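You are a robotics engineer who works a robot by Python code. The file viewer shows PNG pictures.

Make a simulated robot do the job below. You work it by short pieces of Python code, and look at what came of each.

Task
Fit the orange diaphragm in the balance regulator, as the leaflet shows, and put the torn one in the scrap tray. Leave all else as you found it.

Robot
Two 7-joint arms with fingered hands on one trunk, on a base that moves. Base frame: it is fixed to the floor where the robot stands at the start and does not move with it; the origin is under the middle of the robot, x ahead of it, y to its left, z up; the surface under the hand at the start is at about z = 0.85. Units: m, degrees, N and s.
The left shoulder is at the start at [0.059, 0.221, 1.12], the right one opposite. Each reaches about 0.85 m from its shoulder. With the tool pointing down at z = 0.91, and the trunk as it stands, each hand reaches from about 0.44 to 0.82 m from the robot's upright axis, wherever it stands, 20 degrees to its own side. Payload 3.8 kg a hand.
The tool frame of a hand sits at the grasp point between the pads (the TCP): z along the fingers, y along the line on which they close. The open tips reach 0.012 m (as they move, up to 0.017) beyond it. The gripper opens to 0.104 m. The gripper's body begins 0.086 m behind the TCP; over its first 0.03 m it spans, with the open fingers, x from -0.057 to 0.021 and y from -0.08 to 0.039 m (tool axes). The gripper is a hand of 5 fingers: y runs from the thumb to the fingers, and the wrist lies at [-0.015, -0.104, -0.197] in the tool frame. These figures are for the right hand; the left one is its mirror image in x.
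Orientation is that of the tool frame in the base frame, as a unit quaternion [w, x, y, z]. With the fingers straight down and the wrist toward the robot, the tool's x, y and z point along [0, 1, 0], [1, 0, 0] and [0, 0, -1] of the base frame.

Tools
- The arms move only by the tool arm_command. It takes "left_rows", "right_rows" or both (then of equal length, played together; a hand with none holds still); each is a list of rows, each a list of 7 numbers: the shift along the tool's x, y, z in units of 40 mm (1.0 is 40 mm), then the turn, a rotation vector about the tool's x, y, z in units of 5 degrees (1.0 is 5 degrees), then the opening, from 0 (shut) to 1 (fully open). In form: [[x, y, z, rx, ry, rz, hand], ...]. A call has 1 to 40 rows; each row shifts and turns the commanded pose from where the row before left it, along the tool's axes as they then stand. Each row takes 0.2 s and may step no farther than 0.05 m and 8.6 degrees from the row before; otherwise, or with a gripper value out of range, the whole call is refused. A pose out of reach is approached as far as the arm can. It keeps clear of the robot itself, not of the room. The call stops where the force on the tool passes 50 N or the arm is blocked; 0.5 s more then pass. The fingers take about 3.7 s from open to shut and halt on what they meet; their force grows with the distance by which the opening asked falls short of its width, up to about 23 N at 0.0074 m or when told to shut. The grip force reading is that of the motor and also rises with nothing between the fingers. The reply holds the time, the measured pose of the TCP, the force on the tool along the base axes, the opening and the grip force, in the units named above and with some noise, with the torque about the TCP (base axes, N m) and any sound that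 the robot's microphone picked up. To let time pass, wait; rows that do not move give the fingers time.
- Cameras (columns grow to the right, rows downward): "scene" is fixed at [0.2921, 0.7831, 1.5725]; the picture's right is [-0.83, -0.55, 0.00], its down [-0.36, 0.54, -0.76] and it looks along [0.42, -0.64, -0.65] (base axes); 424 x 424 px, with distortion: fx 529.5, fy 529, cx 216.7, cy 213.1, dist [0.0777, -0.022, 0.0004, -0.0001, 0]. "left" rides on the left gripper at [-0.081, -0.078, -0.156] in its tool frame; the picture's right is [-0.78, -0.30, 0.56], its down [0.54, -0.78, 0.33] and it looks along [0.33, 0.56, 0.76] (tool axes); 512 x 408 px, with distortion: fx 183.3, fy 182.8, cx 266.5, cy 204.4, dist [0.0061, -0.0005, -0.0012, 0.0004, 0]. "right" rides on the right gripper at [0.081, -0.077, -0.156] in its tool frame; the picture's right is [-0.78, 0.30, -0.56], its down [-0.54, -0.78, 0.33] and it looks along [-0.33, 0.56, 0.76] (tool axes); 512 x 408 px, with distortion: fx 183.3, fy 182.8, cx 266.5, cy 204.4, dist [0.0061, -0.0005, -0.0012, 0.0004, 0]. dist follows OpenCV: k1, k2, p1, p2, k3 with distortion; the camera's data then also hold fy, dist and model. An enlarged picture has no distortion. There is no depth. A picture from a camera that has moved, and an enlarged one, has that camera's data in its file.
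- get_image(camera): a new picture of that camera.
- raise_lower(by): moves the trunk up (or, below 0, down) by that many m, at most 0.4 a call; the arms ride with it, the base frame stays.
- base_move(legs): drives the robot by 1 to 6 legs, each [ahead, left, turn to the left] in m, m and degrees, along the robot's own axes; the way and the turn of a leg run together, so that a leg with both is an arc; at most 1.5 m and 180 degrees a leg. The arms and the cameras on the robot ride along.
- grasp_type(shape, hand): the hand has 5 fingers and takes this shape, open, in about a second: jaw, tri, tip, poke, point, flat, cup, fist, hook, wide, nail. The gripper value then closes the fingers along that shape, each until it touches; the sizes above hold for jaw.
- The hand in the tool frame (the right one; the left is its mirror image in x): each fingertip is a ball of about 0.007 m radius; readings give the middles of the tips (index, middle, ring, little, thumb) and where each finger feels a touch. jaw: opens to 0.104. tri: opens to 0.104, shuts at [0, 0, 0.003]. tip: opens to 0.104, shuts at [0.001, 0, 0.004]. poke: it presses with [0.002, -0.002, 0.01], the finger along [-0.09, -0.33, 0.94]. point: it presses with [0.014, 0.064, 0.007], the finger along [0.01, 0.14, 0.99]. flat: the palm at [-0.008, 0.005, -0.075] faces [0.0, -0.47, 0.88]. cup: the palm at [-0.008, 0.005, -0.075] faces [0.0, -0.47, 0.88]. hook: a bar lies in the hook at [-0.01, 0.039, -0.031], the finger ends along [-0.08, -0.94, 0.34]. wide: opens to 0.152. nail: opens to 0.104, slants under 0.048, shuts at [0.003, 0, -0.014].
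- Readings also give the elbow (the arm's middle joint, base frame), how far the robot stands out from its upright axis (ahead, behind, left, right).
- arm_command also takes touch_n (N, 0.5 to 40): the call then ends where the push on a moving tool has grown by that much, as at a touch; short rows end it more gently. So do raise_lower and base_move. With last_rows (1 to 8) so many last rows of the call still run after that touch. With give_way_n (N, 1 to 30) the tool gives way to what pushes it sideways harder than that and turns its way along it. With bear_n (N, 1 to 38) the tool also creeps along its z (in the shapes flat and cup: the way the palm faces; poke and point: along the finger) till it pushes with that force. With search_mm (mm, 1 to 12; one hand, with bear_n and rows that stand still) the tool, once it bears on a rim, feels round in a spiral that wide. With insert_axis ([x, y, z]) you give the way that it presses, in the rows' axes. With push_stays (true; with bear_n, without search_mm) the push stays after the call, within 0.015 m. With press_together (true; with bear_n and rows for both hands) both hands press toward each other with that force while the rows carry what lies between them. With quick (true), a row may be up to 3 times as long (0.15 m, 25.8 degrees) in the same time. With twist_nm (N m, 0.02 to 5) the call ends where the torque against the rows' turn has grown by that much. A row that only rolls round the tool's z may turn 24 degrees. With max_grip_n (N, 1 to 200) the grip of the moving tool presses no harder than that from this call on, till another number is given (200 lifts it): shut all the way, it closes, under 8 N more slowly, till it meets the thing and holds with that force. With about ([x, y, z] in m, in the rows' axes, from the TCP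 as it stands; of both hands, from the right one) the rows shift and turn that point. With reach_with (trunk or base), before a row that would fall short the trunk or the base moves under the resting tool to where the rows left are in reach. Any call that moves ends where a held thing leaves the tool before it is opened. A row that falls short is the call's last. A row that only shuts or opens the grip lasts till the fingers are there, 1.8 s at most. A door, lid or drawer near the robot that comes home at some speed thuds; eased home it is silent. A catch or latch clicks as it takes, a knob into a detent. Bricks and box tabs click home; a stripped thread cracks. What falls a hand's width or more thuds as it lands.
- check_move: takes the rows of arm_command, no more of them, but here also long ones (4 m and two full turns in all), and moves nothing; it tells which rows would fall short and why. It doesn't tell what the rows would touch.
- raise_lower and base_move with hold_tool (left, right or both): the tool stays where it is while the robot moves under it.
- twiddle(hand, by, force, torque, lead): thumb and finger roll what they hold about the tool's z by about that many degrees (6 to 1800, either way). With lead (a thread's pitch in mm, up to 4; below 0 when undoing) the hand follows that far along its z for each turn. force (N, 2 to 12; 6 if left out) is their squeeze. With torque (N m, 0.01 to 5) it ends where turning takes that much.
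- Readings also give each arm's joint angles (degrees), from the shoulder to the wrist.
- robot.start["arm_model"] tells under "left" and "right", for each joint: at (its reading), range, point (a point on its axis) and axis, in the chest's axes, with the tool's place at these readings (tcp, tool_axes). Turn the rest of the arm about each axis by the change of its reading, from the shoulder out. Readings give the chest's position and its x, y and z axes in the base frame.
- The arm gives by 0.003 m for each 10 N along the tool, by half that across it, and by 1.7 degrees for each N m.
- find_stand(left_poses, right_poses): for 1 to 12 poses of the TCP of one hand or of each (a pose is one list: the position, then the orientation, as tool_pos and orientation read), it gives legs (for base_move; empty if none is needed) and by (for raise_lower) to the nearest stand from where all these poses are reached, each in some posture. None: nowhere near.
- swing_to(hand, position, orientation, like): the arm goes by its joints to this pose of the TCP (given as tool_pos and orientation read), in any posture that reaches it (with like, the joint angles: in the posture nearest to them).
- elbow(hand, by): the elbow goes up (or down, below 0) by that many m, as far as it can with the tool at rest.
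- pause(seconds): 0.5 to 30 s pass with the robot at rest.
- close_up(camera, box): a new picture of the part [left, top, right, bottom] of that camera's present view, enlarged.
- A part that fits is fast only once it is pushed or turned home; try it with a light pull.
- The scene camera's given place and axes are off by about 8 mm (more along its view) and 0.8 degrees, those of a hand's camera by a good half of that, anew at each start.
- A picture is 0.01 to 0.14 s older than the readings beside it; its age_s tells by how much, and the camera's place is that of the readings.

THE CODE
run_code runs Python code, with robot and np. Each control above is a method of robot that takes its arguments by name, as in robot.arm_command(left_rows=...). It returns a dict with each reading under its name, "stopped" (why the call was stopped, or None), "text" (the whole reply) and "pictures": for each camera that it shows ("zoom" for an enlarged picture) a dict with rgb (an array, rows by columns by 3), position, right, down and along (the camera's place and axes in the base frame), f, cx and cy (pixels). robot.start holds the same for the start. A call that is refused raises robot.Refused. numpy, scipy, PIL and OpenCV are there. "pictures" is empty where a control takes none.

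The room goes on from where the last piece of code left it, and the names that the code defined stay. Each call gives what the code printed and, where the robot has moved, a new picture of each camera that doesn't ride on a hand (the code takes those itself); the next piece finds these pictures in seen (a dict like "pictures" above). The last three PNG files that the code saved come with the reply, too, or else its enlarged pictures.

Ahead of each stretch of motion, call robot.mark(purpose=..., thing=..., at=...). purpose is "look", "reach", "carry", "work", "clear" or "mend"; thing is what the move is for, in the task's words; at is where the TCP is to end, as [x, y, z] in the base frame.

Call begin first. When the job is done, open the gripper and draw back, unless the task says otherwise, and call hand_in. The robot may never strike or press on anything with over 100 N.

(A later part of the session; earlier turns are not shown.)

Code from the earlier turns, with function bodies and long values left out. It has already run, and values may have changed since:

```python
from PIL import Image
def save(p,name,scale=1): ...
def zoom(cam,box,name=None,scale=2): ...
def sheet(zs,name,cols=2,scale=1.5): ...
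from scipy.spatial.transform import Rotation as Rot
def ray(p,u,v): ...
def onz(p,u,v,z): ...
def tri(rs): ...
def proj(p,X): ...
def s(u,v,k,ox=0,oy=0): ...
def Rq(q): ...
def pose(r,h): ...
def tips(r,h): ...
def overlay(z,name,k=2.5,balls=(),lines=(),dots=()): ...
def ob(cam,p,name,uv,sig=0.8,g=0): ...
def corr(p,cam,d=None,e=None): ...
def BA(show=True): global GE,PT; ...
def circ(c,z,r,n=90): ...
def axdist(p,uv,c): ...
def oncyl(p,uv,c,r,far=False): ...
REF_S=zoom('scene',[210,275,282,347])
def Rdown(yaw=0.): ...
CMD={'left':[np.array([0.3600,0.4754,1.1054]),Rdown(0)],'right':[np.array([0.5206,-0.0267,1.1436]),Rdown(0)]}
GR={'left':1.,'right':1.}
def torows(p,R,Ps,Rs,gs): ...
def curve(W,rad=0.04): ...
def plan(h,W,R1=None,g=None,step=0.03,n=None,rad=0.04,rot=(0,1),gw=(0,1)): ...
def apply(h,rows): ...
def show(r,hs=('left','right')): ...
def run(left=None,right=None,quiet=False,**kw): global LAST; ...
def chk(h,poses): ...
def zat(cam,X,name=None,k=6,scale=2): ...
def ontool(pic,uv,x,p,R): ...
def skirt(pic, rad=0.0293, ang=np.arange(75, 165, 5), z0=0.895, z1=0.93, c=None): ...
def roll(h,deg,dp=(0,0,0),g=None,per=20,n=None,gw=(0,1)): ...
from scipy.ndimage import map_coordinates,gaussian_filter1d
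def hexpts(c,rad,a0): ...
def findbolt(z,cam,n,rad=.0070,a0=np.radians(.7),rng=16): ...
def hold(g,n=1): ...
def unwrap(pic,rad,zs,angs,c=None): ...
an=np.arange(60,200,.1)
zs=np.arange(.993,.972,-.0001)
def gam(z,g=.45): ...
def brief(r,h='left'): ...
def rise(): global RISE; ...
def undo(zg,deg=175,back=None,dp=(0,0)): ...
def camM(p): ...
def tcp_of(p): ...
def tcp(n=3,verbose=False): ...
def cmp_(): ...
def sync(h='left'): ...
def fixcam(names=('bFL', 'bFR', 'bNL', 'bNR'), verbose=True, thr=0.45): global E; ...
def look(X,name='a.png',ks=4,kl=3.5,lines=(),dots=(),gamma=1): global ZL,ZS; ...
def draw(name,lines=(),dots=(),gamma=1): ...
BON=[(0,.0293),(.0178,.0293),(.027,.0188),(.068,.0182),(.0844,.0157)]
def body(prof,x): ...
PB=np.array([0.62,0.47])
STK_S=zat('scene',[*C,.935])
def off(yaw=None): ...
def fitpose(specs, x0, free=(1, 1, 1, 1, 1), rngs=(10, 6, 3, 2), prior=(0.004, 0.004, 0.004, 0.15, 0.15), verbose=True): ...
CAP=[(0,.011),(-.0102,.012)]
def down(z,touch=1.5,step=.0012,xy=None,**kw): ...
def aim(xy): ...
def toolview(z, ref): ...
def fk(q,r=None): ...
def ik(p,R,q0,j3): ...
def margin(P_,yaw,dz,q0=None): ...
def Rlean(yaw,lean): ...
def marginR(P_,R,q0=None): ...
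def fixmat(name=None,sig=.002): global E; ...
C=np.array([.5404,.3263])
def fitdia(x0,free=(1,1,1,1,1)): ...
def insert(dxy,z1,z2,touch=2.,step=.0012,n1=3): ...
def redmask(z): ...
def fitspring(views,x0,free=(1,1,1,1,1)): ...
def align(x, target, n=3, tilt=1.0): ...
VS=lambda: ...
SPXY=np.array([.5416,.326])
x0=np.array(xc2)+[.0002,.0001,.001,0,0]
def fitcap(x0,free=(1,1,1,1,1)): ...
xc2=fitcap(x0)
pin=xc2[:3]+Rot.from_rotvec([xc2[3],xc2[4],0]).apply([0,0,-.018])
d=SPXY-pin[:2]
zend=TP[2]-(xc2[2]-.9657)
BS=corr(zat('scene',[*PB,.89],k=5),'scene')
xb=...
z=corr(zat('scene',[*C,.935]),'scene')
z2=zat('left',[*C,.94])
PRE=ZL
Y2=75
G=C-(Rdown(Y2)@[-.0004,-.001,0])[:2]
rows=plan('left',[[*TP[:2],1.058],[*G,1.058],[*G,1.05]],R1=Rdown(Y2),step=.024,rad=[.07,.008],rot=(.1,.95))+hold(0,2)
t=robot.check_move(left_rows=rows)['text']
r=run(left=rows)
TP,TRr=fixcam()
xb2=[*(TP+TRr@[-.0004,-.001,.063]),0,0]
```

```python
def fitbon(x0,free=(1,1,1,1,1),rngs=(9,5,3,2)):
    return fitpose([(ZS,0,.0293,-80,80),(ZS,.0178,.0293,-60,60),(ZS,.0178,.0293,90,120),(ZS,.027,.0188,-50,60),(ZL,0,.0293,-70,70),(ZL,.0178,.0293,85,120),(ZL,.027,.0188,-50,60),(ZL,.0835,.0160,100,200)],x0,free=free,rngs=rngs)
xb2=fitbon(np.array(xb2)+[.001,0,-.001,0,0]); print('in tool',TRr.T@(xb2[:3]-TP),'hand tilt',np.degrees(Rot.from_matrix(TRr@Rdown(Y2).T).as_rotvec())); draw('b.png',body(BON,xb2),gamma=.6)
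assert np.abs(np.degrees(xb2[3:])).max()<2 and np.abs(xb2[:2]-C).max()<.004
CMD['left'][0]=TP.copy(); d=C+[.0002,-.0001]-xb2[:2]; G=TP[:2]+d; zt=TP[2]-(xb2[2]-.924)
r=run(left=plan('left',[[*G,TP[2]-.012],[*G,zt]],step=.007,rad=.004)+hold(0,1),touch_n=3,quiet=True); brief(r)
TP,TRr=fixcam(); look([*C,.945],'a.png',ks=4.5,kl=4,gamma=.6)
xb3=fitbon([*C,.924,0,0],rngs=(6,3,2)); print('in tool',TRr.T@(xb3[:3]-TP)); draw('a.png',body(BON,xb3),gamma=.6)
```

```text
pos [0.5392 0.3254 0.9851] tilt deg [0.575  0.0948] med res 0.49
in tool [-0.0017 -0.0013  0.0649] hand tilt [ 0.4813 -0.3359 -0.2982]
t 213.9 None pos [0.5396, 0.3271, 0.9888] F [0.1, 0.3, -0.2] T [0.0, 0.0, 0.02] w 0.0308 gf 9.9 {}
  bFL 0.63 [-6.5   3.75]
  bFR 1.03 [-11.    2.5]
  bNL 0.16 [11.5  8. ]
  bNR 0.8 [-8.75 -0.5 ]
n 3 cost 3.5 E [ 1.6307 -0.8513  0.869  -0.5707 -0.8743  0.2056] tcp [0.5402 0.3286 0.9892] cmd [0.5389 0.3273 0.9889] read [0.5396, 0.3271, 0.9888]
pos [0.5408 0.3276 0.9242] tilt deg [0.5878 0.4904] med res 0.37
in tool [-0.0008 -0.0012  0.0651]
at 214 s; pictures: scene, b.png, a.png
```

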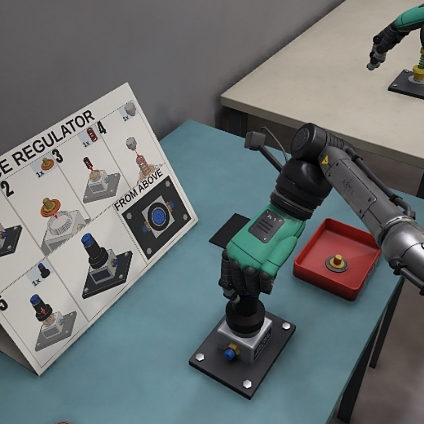

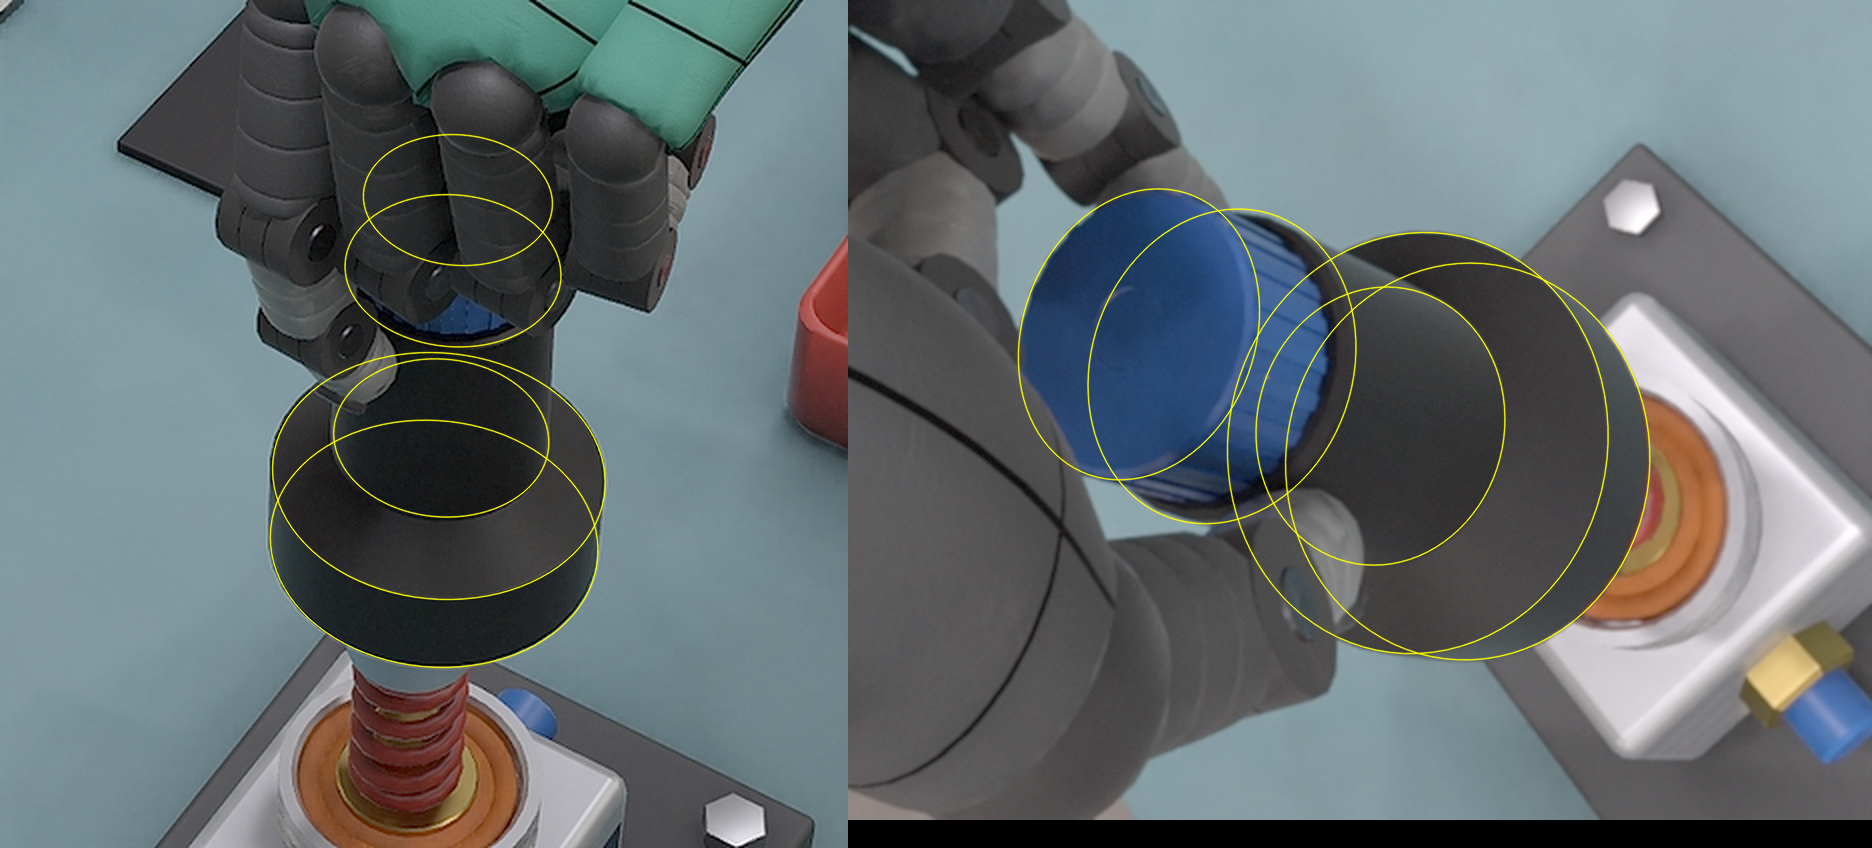

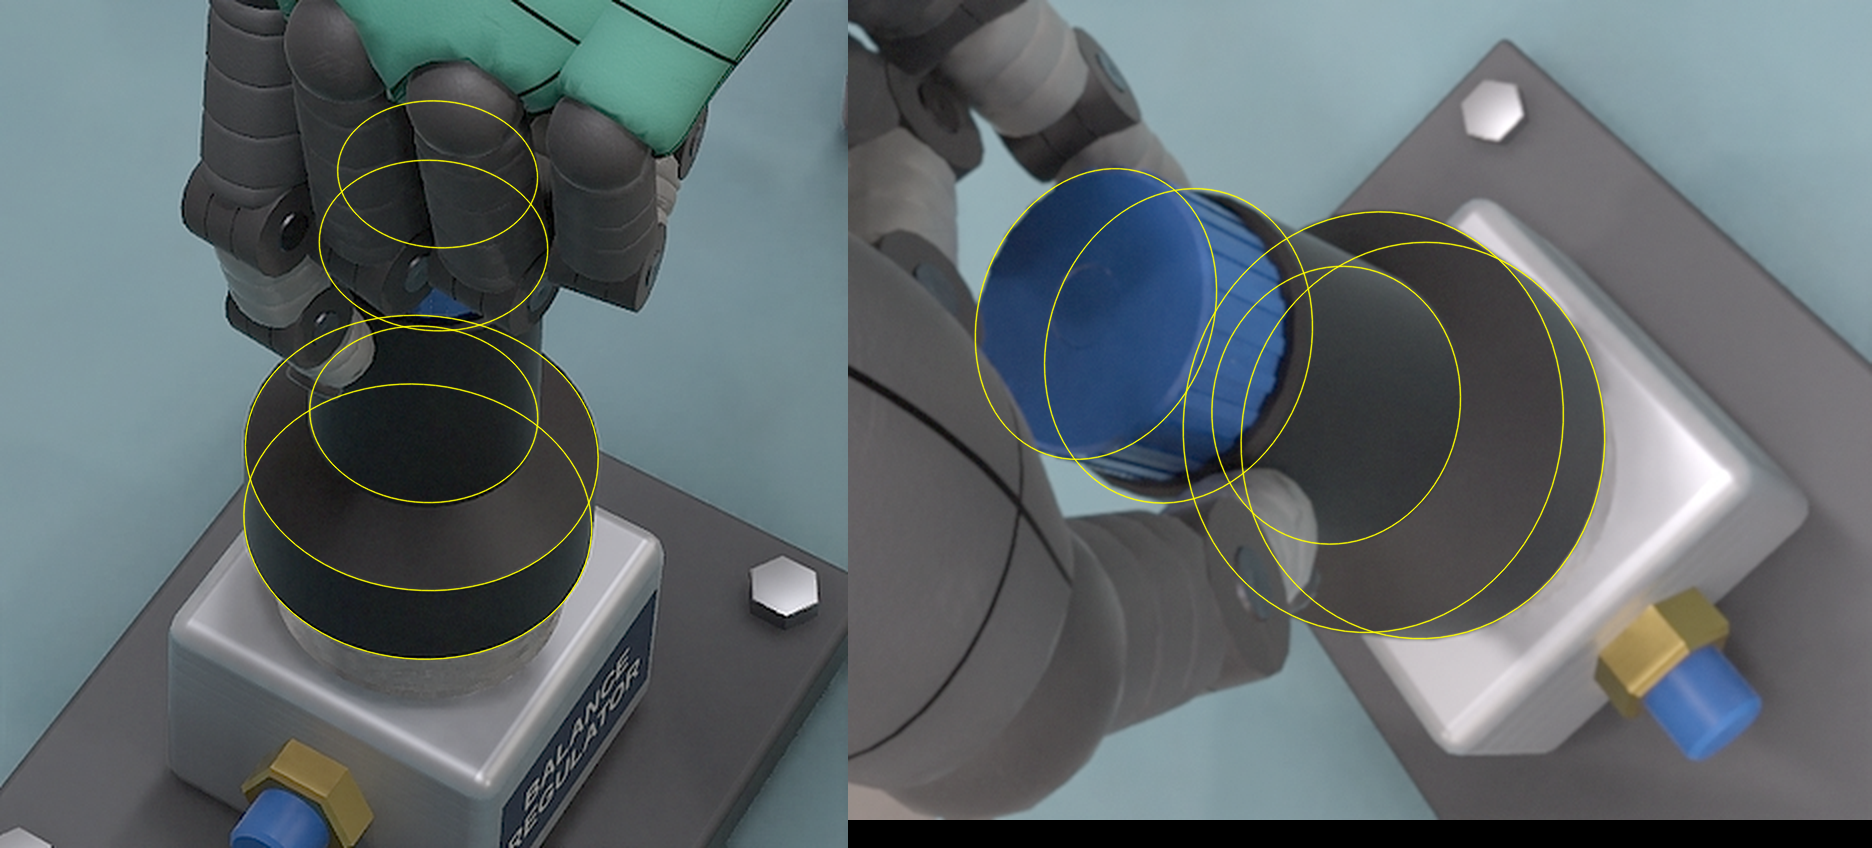

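```python
CMD['left'][0]=TP.copy()
r=insert(np.array([.5404,.3263])-xb3[:2],TP[2]-.003,.973,touch=3,step=.0014)
TP,TRr=fixcam(); look([*C,.94],'a.png',ks=4.5,kl=4,gamma=.6)
xb3=fitbon([*C,TP[2]-.065,0,0],rngs=(6,3,2)); print('in tool',TRr.T@(xb3[:3]-TP)); rise();
```

```text
stopped: stopped in row 13 (left hand): the force on the tool changed by as much as was asked; the commanded pose now lies on the row's line, as far along as the tool got
time: 217.1
left_tool_pos: [0.539, 0.3259, 0.9779]
left_orientation: [0.0, 0.133, 0.991, 0.004]
left_contact_force: [-0.1, 0.9, -0.1]
left_torque: [0.03, -0.02, -0.01]
left_grip_width: 0.0303
left_grasp_force: 10.5
left_shape: tip
left_fingertips: [[0.0003, 0.0221, 0.0044], [0.0087, -0.0021, -0.0588], [0.0252, -0.0036, -0.0646], [0.0362, -0.0061, -0.0703], [0.0005, -0.022, 0.0032]]
left_touch: [[-0.0003, 0.0178, 0.0039], -, -, -, [0.0001, -0.0179, 0.0027]]
left_joint angles: [-24.7, 115.9, 34.2, 111.0, 76.4, -98.8, 120.1]
left joints allow a turn about the tool's z of: [260.0, -80.0]
chest position: [0.0195, -0.0026, 1.1266]
stopped in row 13 (left hand): the force on the tool changed by as much as was asked; the commanded pose now lies on the row's line, as far along as the tool got
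cmd [array([0.539 , 0.3259, 0.9779])]
rows 13
  bFL 0.6 [-2.75  4.75]
  bFR 1.0 [-3.25  5.  ]
  bNL 0.05 [14.    1.75]
  bNR 0.74 [-2.    3.75]
n 3 cost 2.1 E [ 1.0091  0.2228  0.6278 -0.2723 -0.2897 -1.1061] tcp [0.539  0.3274 0.9776] cmd [0.5398 0.3273 0.9779] read [0.539, 0.3259, 0.9779]
pos [0.5403 0.3264 0.9127] tilt deg [0.4455 0.1485] med res 0.45
in tool [-0.0014 -0.0011  0.0649]
rise mm 5.83 [6.4 6.  5.7 6.  5.7 5.9 5.8 5.7 5.9 5.8 6.  6.1 5.9 5.8 6.1 5.8 5.6 5.6 5.6 6.8]
at 217 s; pictures: scene, a.png
```

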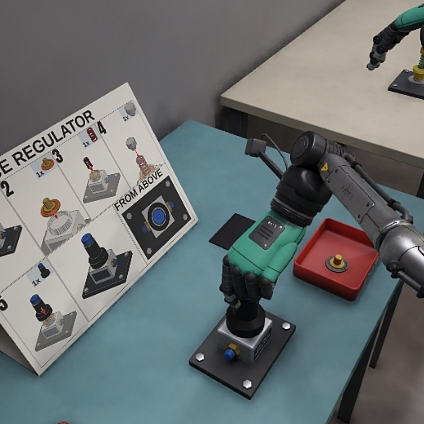

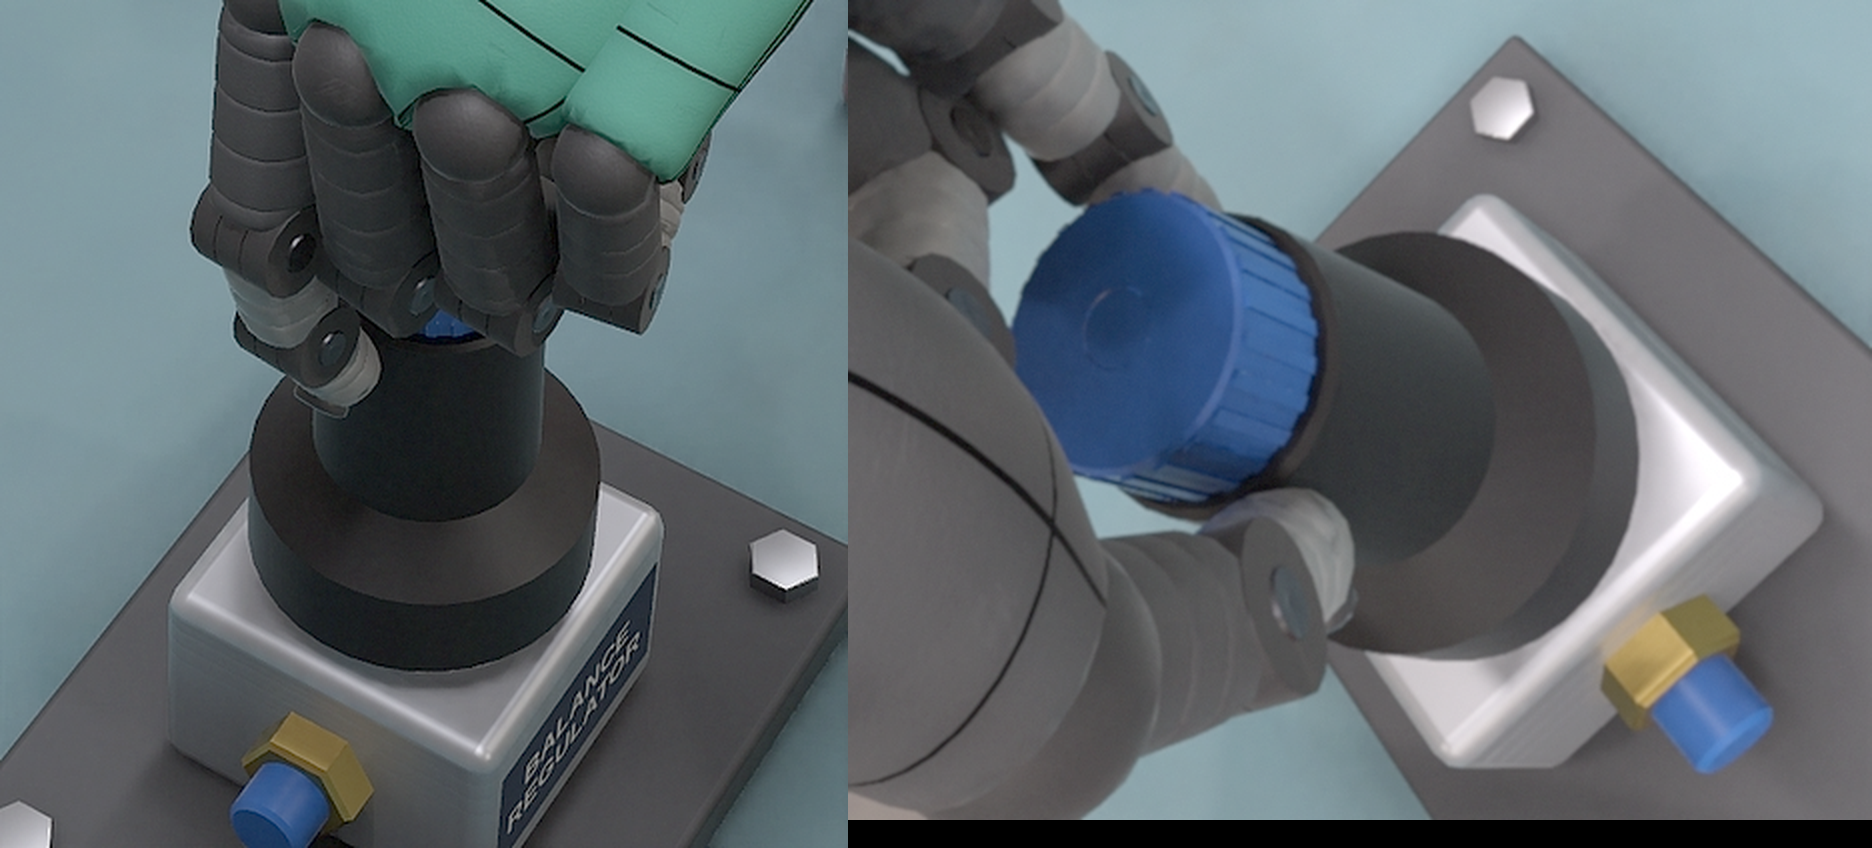

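```python
robot.mark(purpose='work',thing='screw the bonnet onto the balance regulator',at=[float(C[0]),float(C[1]),0.971])
BIAS=np.array([.0008,.0012,0])
CMD['left'][0]=TP-TRr@BIAS; print(CMD['left'][0])
r=run(left=plan('left',[CMD['left'][0]-[0,0,.0015]],n=2)+roll('left',170,(0,0,-.0012),g=0,per=12)+hold(0,2),twist_nm=.25)
rise(); TP,TRr=fixcam(); print(TP-TRr@BIAS); look([*C,.94],'a.png',ks=4.5,kl=4,gamma=.6)
```

```text
[0.5394 0.3261 0.9776]
stopped: None
time: 221.5
left_tool_pos: [0.5394, 0.3268, 0.975]
left_orientation: [-0.002, 0.999, -0.043, 0.007]
left_contact_force: [1.5, 0.4, 3.9]
left_mean force: [1.01, 1.21, 3.14]
left_torque: [-0.05, 0.03, 0.03]
left_grip_width: 0.0303
left_grasp_force: 10.1
left_shape: tip
left_fingertips: [[0.0003, 0.0221, 0.0044], [0.0087, -0.0021, -0.0588], [0.0252, -0.0036, -0.0646], [0.0362, -0.0061, -0.0703], [0.0005, -0.022, 0.0032]]
left_touch: [[0.0, 0.0181, 0.0038], -, -, -, [0.0004, -0.0184, 0.0037]]
left_joint angles: [-25.1, 109.9, 27.2, 79.3, 144.7, -82.0, -90.1]
left joints allow a turn about the tool's z of: [90.0, -250.0]
chest position: [0.0191, -0.0025, 1.1276]
cmd [array([0.5394, 0.3261, 0.9749])]
rise mm 4.93 [5.5 5.  4.8 5.  4.8 4.9 4.9 4.8 4.9 4.9 5.  5.  5.  5.  5.1 5.  4.8 4.9 4.7 5.2]
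  bFL 0.64 [5.75 0.5 ]
  bFR 0.11 [ 15.25 -14.5 ]
  bNL 1.0 [ 6. -1.]
  bNR 0.82 [3.25 0.5 ]
n 3 cost 2.0 E [ 0.7822 -0.2244  0.5566 -0.1684 -0.5147 -1.9606] tcp [0.5414 0.3249 0.976 ] cmd [0.5394 0.3261 0.9749] read [0.5394, 0.3268, 0.975]
[0.5407 0.3262 0.976 ]
at 222 s; pictures: scene, a.png
```

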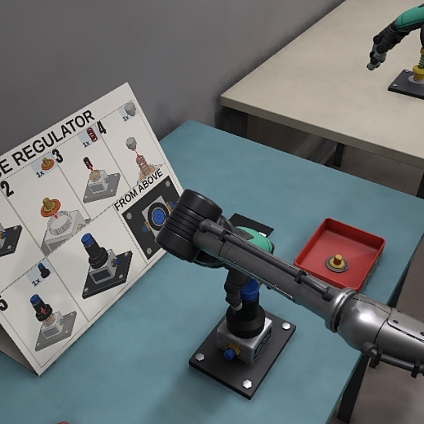

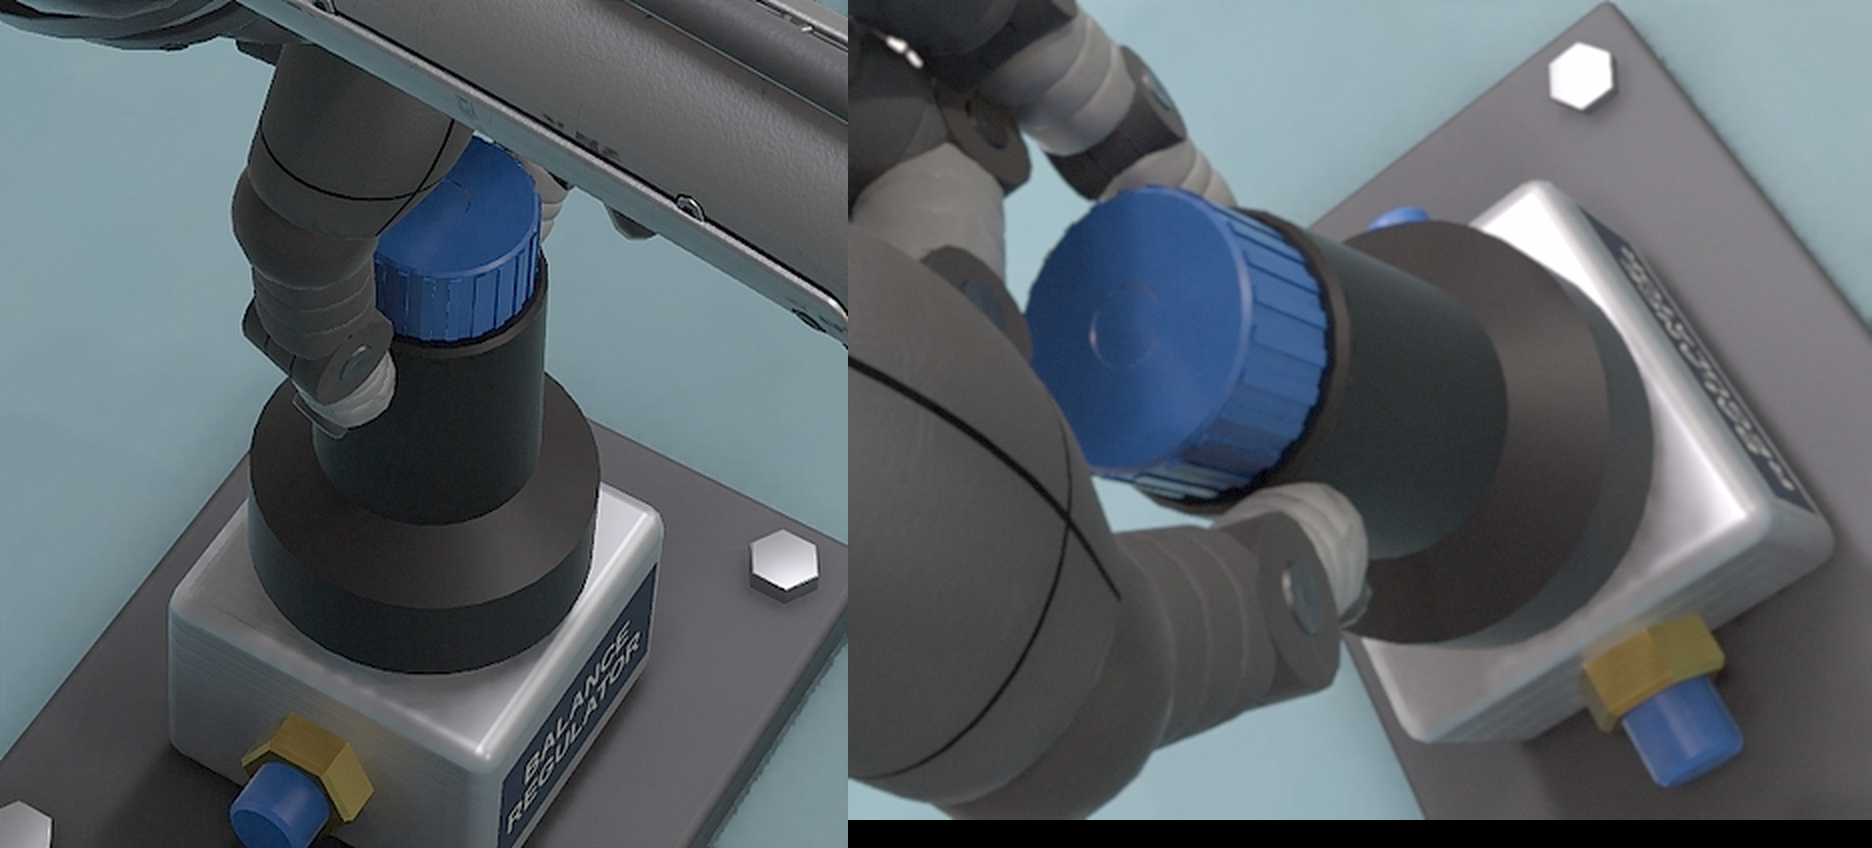

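```python
def rise():
    global RISE
    now=zoom('scene',[210,275,282,347]); an_=np.r_[60:100:4,146:186:4]
    a=skirt(corr(REF_S,'scene'),ang=an_); b=skirt(corr(now,'scene'),ang=an_,z0=.9063+RISE-.0019,z1=.9063+RISE+.001); RISE=np.median(b-a)
    print('rise mm %.2f'%(RISE*1000)); return now
def regrip(back,grip=10):
    zg=.9063+RISE+.065; GR['left']=.47
    r=run(left=hold(.47)+roll('left',-back,np.r_[C,zg]-CMD['left'][0],g=.47,per=20),quiet=True); brief(r)
    assert not r['stopped']
    TP,TRr=fixcam(verbose=False); t=TP-TRr@BIAS; print('  seen',t); CMD['left'][0]=(CMD['left'][0]+t)/2
    r=run(left=plan('left',[[*(C+(TRr@[.0004,.0003,0])[:2]),zg]],g=.38,n=2)+hold(0,1),max_grip_n=grip,quiet=True); brief(r)
    return r
CMD['left'][0]=np.array([.5400,.3260,.9749])
for k,back in enumerate((180,190,190,190)):
    prev=RISE; regrip(back)
    r=run(left=roll('left',190,(0,0,-.0011),g=0,per=16),twist_nm=.25,quiet=True); brief(r); rise()
    if r['stopped'] or not .0007<prev-RISE<.0014: print('check'); break
TP,TRr=fixcam(verbose=False); look([*C,.94],'a.png',ks=4.5,kl=4,gamma=.6)
```

```text
t 225.5 None pos [0.5397, 0.3262, 0.9748] F [-0.1, 0.0, 0.5] T [0.02, 0.0, 0.0] w 0.0486 gf 0.0 {}
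  seen [0.5405 0.3257 0.9749]
t 227.4 None pos [0.539, 0.327, 0.9757] F [-0.4, 0.7, 0.3] T [0.03, -0.01, 0.0] w 0.0304 gf 9.6 {}
t 230.9 None pos [0.5413, 0.3265, 0.9753] F [2.9, -0.4, 0.3] T [0.0, -0.01, 0.04] w 0.0315 gf 9.5 {}
rise mm 3.83
t 234.9 None pos [0.5391, 0.3269, 0.974] F [-0.5, 0.1, -0.5] T [-0.01, 0.01, 0.0] w 0.0486 gf 0.0 {}
  seen [0.5398 0.3263 0.9745]
t 236.8 None pos [0.539, 0.3272, 0.9738] F [-0.6, -1.0, 0.4] T [-0.01, -0.03, 0.0] w 0.0337 gf 9.9 {}
t 240.2 None pos [0.542, 0.3257, 0.974] F [2.0, -2.0, -0.5] T [-0.04, 0.02, 0.04] w 0.0334 gf 10.5 {}
rise mm 2.78
t 244.2 None pos [0.5388, 0.3278, 0.9735] F [0.3, 0.8, 0.0] T [-0.02, 0.02, 0.01] w 0.0479 gf 0.1 {}
  seen [0.5398 0.3265 0.9734]
t 246.2 None pos [0.5379, 0.3266, 0.9729] F [0.0, -0.9, 0.1] T [-0.03, 0.02, 0.01] w 0.0312 gf 9.6 {}
t 249.6 None pos [0.5398, 0.326, 0.9718] F [3.8, -1.4, -0.1] T [-0.01, -0.01, 0.07] w 0.0312 gf 10.0 {}
rise mm 1.63
t 254.3 None pos [0.5383, 0.3271, 0.9716] F [0.9, 0.0, 0.4] T [-0.03, 0.01, 0.01] w 0.0488 gf 0.0 {}
  seen [0.5394 0.3261 0.9723]
t 256.2 None pos [0.539, 0.3281, 0.9724] F [0.4, -0.2, 0.1] T [0.02, 0.0, 0.02] w 0.0325 gf 9.8 {}
t 259.7 None pos [0.5403, 0.3264, 0.9708] F [3.1, -3.0, 1.6] T [-0.02, -0.01, 0.06] w 0.0322 gf 10.1 {}
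rise mm 0.73
at 260 s; pictures: scene, a.png
```

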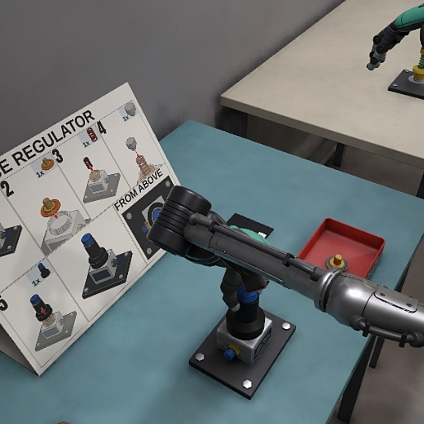

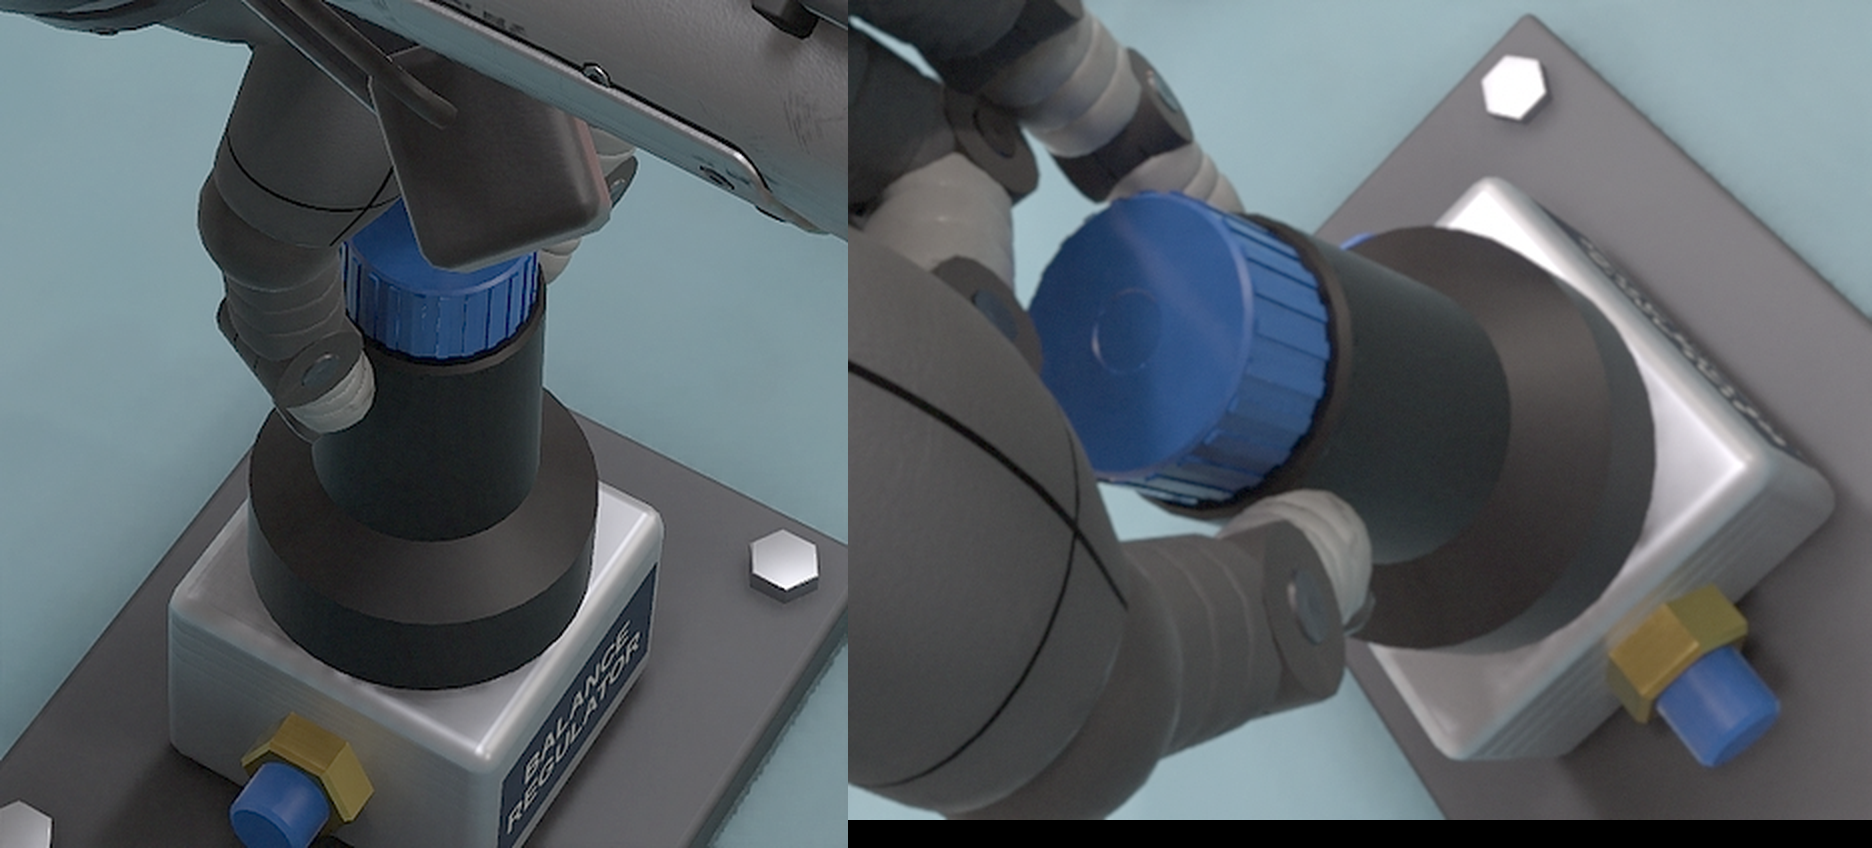

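```python
regrip(190)
r=run(left=roll('left',105,(0,0,-.0006),g=0,per=16),twist_nm=.25,quiet=True); brief(r); rise(); print(r['left_touch'])
r=run(left=roll('left',70,(0,0,-.0003),g=0,per=3.5),twist_nm=.3,max_grip_n=200)
now=rise()
U=[unwrap(corr(p_,'scene'),.016,zs,an) for p_ in (REF_S,now)]
Image.fromarray(np.clip(np.vstack(U)*1.8,0,255).astype(np.uint8)).save('b.png'); sheet([REF_S,now],'a.png',scale=2)
```

```text
t 264.2 None pos [0.5391, 0.3283, 0.9705] F [0.0, 0.0, 0.0] T [-0.03, 0.01, -0.01] w 0.0481 gf 0.0 {}
  seen [0.5401 0.3266 0.9716]
t 266.8 None pos [0.5399, 0.3288, 0.9705] F [-0.7, -0.8, 0.5] T [0.01, 0.03, 0.01] w 0.0313 gf 10.0 {}
t 269.0 None pos [0.5412, 0.3272, 0.9704] F [1.9, -0.8, -0.4] T [-0.02, -0.05, 0.06] w 0.0302 gf 10.1 {}
rise mm 0.28
[[-0.0002, 0.0182, 0.0042], None, None, None, [-0.0016, -0.0182, 0.0025]]
stopped: stopped in row 20 (left hand): the torque grew by the amount asked; the commanded pose is now the measured one
time: 274.4
left_tool_pos: [0.5427, 0.3277, 0.9709]
left_orientation: [0.003, 0.992, 0.124, 0.011]
left_contact_force: [1.2, -3.1, -0.1]
left_torque: [-0.06, -0.05, 0.29]
left_grip_width: 0.0268
left_grasp_force: 23.1
left_shape: tip
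left_fingertips: [[-0.001, 0.0221, 0.0038], [0.0074, -0.0029, -0.0577], [0.0253, -0.0043, -0.0657], [0.0367, -0.0048, -0.0714], [-0.0035, -0.0219, 0.0028]]
left_touch: [[-0.0017, 0.0178, 0.0042], -, -, -, [-0.0039, -0.0167, 0.0033]]
left_joint angles: [-8.4, 102.3, 15.1, 88.3, 136.4, -70.7, -70.7]
left joints allow a turn about the tool's z of: [110.0, -230.0]
chest position: [0.0184, -0.0032, 1.1278]
stopped in row 20 (left hand): the torque grew by the amount asked; the commanded pose is now the measured one
cmd [array([0.5427, 0.3277, 0.9709])]
rise mm -0.07
at 274 s; pictures: scene, b.png, a.png
```

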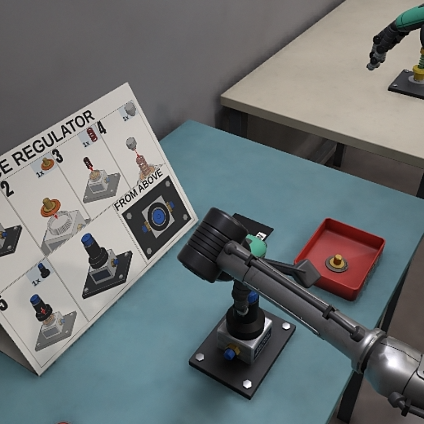

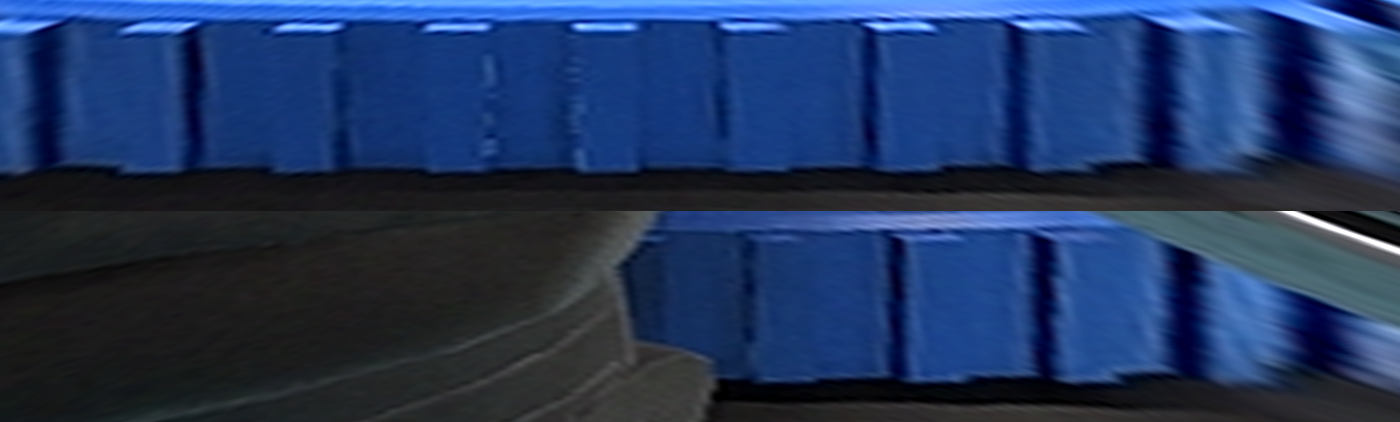

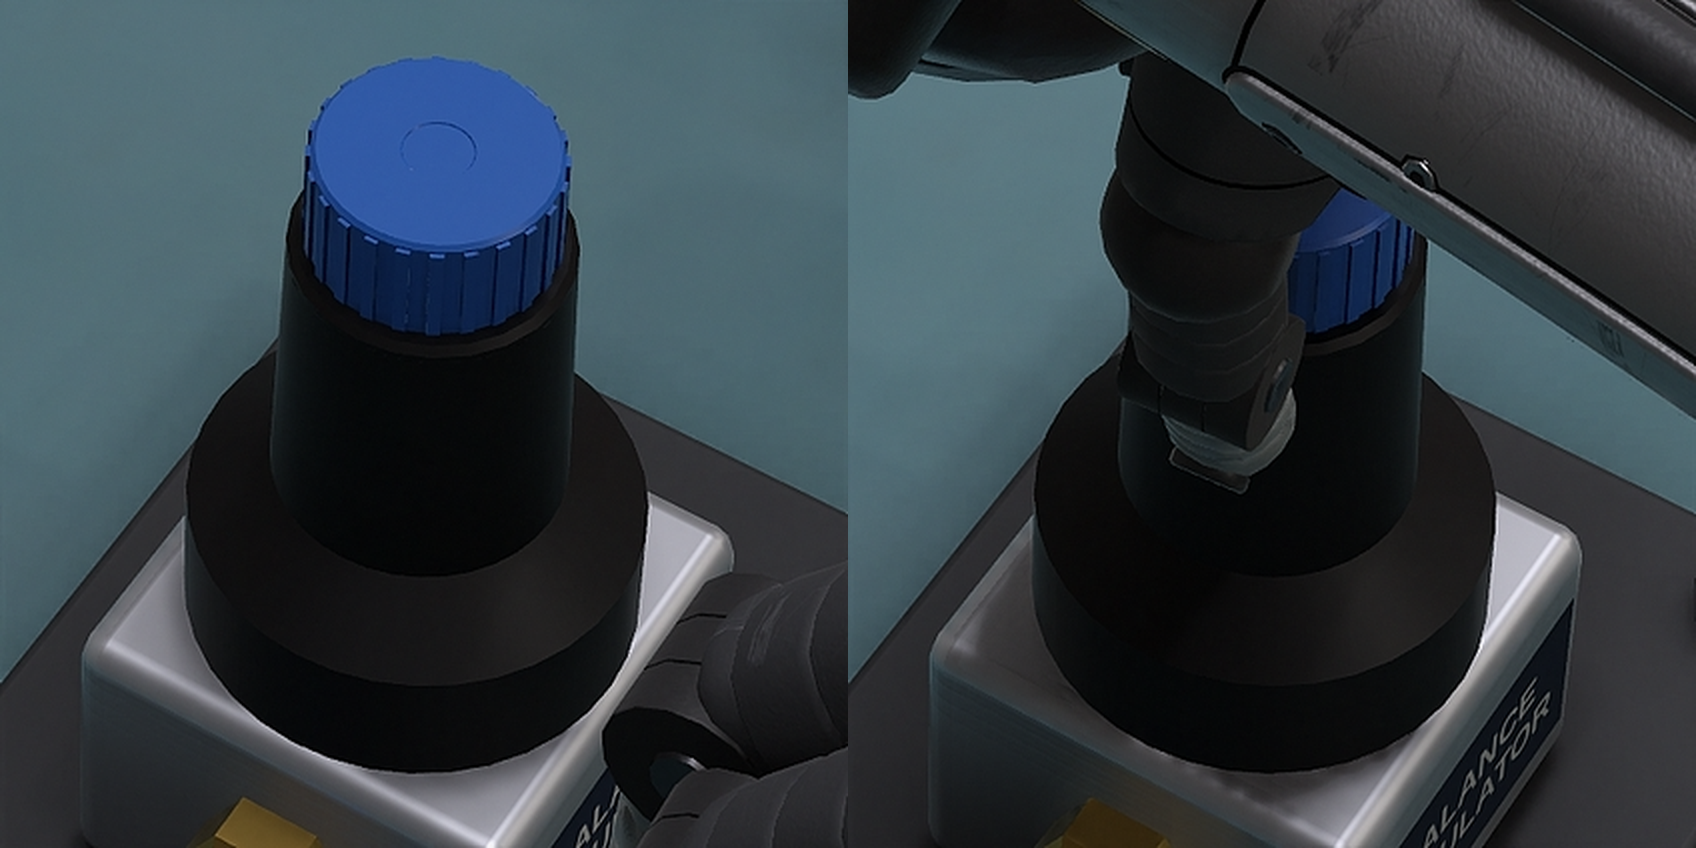

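```python
CMD['left'][1]=Rq(r['left_orientation'])
r=run(left=roll('left',8,g=0,n=5)+hold(0,1),twist_nm=.15)
now2=rise()
U=[unwrap(corr(p_,'scene'),.016,zs,an) for p_ in (REF_S,now,now2)]
Image.fromarray(np.clip(np.vstack(U)*1.8,0,255).astype(np.uint8)).save('b.png')
```

```text
stopped: None
time: 276.5
left_tool_pos: [0.5417, 0.3268, 0.9695]
left_orientation: [-0.001, 0.998, 0.057, 0.01]
left_contact_force: [-0.3, -6.4, 0.1]
left_torque: [-0.08, 0.0, 0.4]
left_grip_width: 0.0263
left_grasp_force: 22.7
left_shape: tip
left_fingertips: [[-0.0002, 0.0228, 0.0037], [0.0074, -0.0029, -0.0577], [0.0253, -0.0043, -0.0657], [0.0367, -0.0048, -0.0714], [-0.0037, -0.0219, 0.0031]]
left_touch: [[0.0003, 0.0179, 0.0042], -, -, -, [-0.0026, -0.0188, 0.0027]]
left_joint angles: [-15.0, 106.2, 18.7, 84.8, 141.5, -74.3, -79.8]
left joints allow a turn about the tool's z of: [100.0, -240.0]
chest position: [0.0195, -0.0031, 1.1279]
cmd [array([0.5427, 0.3277, 0.9709])]
rise mm -0.17
at 277 s; pictures: scene, b.png
```

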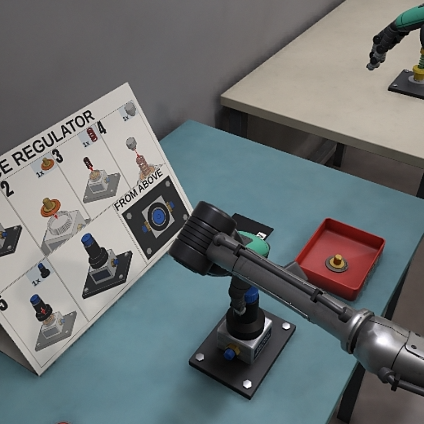

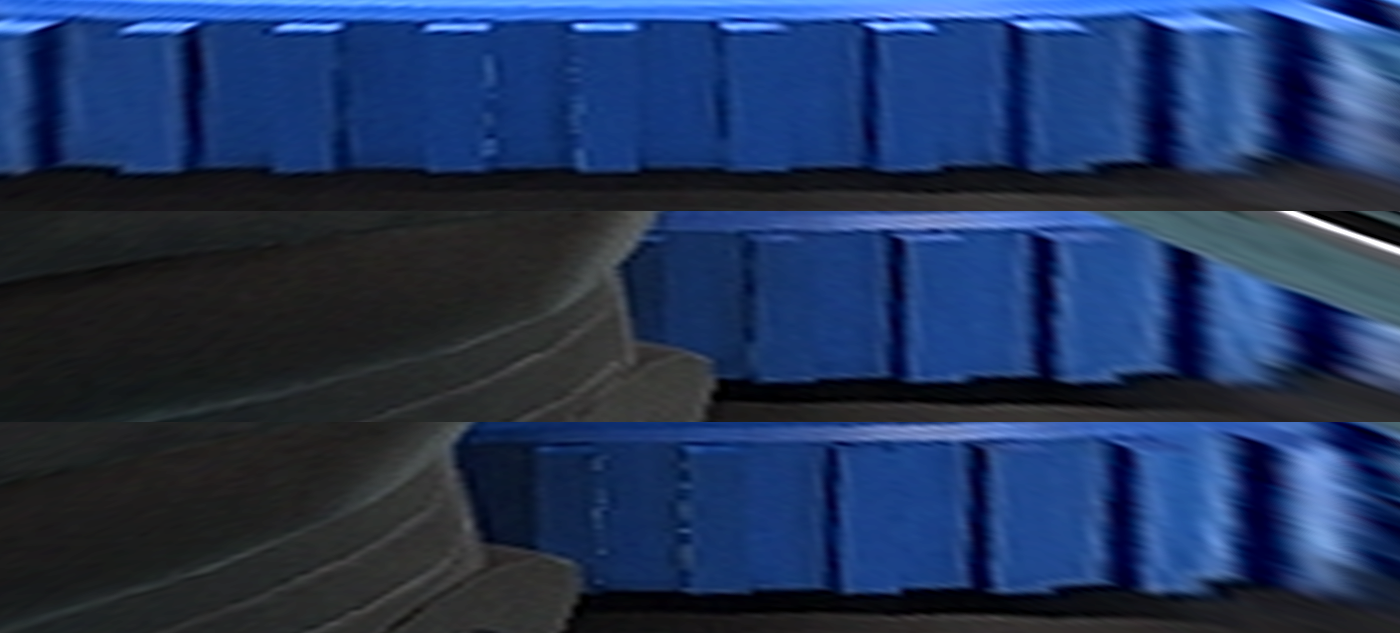

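```python
def edgez(pic,rad,zc,ang,w=.0008):
    g=pic['rgb'].astype(np.float32).mean(2); zs_=np.linspace(zc-w,zc+w,65); P=[]
    for a in np.radians(ang):
        uv=proj(pic,np.stack([np.full(65,C[0]+rad*np.cos(a)),np.full(65,C[1]+rad*np.sin(a)),zs_],1)); v=map_coordinates(g,[uv[:,1],uv[:,0]],order=1)
        a0,a1=v[:6].mean(),v[-6:].mean()
        if abs(a1-a0)>8: P.append(zc+w-2*w*np.mean((v-a0)/(a1-a0)))
    return np.mean(P) if P else np.nan
n3=corr(zoom('scene',[210,275,282,347]),'scene'); rf=corr(REF_S,'scene')
for nm,rad,zc,ang in (('skirt foot',.0293,.9063,np.arange(80,170,.5)),('shoulder',.0293,.9241,np.arange(120,165,.5)),('tower foot',.0188,.9328,np.arange(120,165,.5))):
    print(nm,'mm vs start: %.3f'%(1000*(edgez(n3,rad,zc,ang,.0012)-edgez(rf,rad,zc,ang,.0012))))
```

```text
skirt foot mm vs start: -0.091
shoulder mm vs start: 0.017
tower foot mm vs start: -0.010
at 277 s; pictures: 800_zoom.png
```

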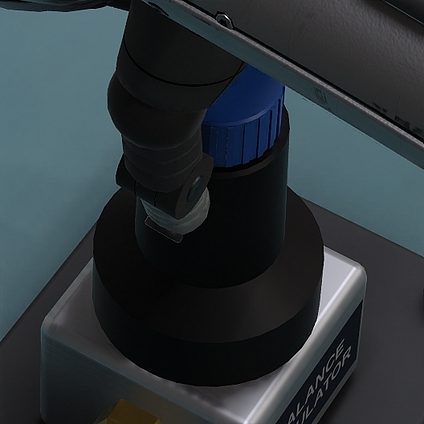

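```python
robot.mark(purpose='clear',thing='bonnet of the balance regulator',at=[0.44,0.33,1.09])
r=run(left=hold(.52),quiet=True); brief(r)
CMD['left'][0]=np.array(r['left_tool_pos'])
rows=plan('left',[[*CMD['left'][0][:2],1.07],[.44,.33,1.09]],R1=Rdown(-20),g=1.,step=.03,rad=[.05],rot=(.2,1))
t=robot.check_move(left_rows=rows)['text']; assert 'every row' in t,t
r=run(left=rows)
n3=corr(zoom('scene',[210,275,282,347]),'scene')
for nm,rad,zc,ang in (('skirt foot',.0293,.9063,np.arange(80,170,.5)),('shoulder',.0293,.9241,np.arange(90,165,.5)),('tower foot',.0188,.9328,np.arange(90,165,.5))):
    print(nm,'mm vs start: %.3f'%(1000*(edgez(n3,rad,zc,ang,.0012)-edgez(rf,rad,zc,ang,.0012))))
fin=robot.get_image(camera='scene')['pictures']['scene']
sheet([robot.start['pictures']['scene'],fin],'a.png',scale=2)
sheet([n3,zoom('scene',[280,205,395,310])],'b.png',scale=2)
```

```text
t 278.6 None pos [0.5425, 0.3271, 0.9716] F [0.26, -1.0, -0.45] T [-0.01, 0.0, -0.01] w 0.0549 gf 0.1 {}
stopped: None
time: 282.3
left_tool_pos: [0.4381, 0.3312, 1.0912]
left_orientation: [-0.005, 0.822, 0.569, 0.001]
left_contact_force: [0.4, -0.8, 0.1]
left_torque: [-0.06, 0.0, 0.0]
left_grip_width: 0.0948
left_grasp_force: 0.1
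left_shape: tip
left_fingertips: [[0.0001, 0.054, 0.0038], [0.009, -0.0042, -0.0488], [0.0247, -0.0072, -0.0555], [0.0359, -0.0096, -0.0618], [-0.0003, -0.0589, 0.0003]]
left_joint angles: [8.5, 67.2, 49.7, 123.8, 85.6, -106.2, 9.9]
left joints allow a turn about the tool's z of: [160.0, -50.0]
chest position: [0.0196, -0.0029, 1.128]
cmd [array([0.44, 0.33, 1.09])]
skirt foot mm vs start: 0.002
shoulder mm vs start: -0.003
tower foot mm vs start: -0.006
at 284 s; pictures: scene, a.png, b.png
```

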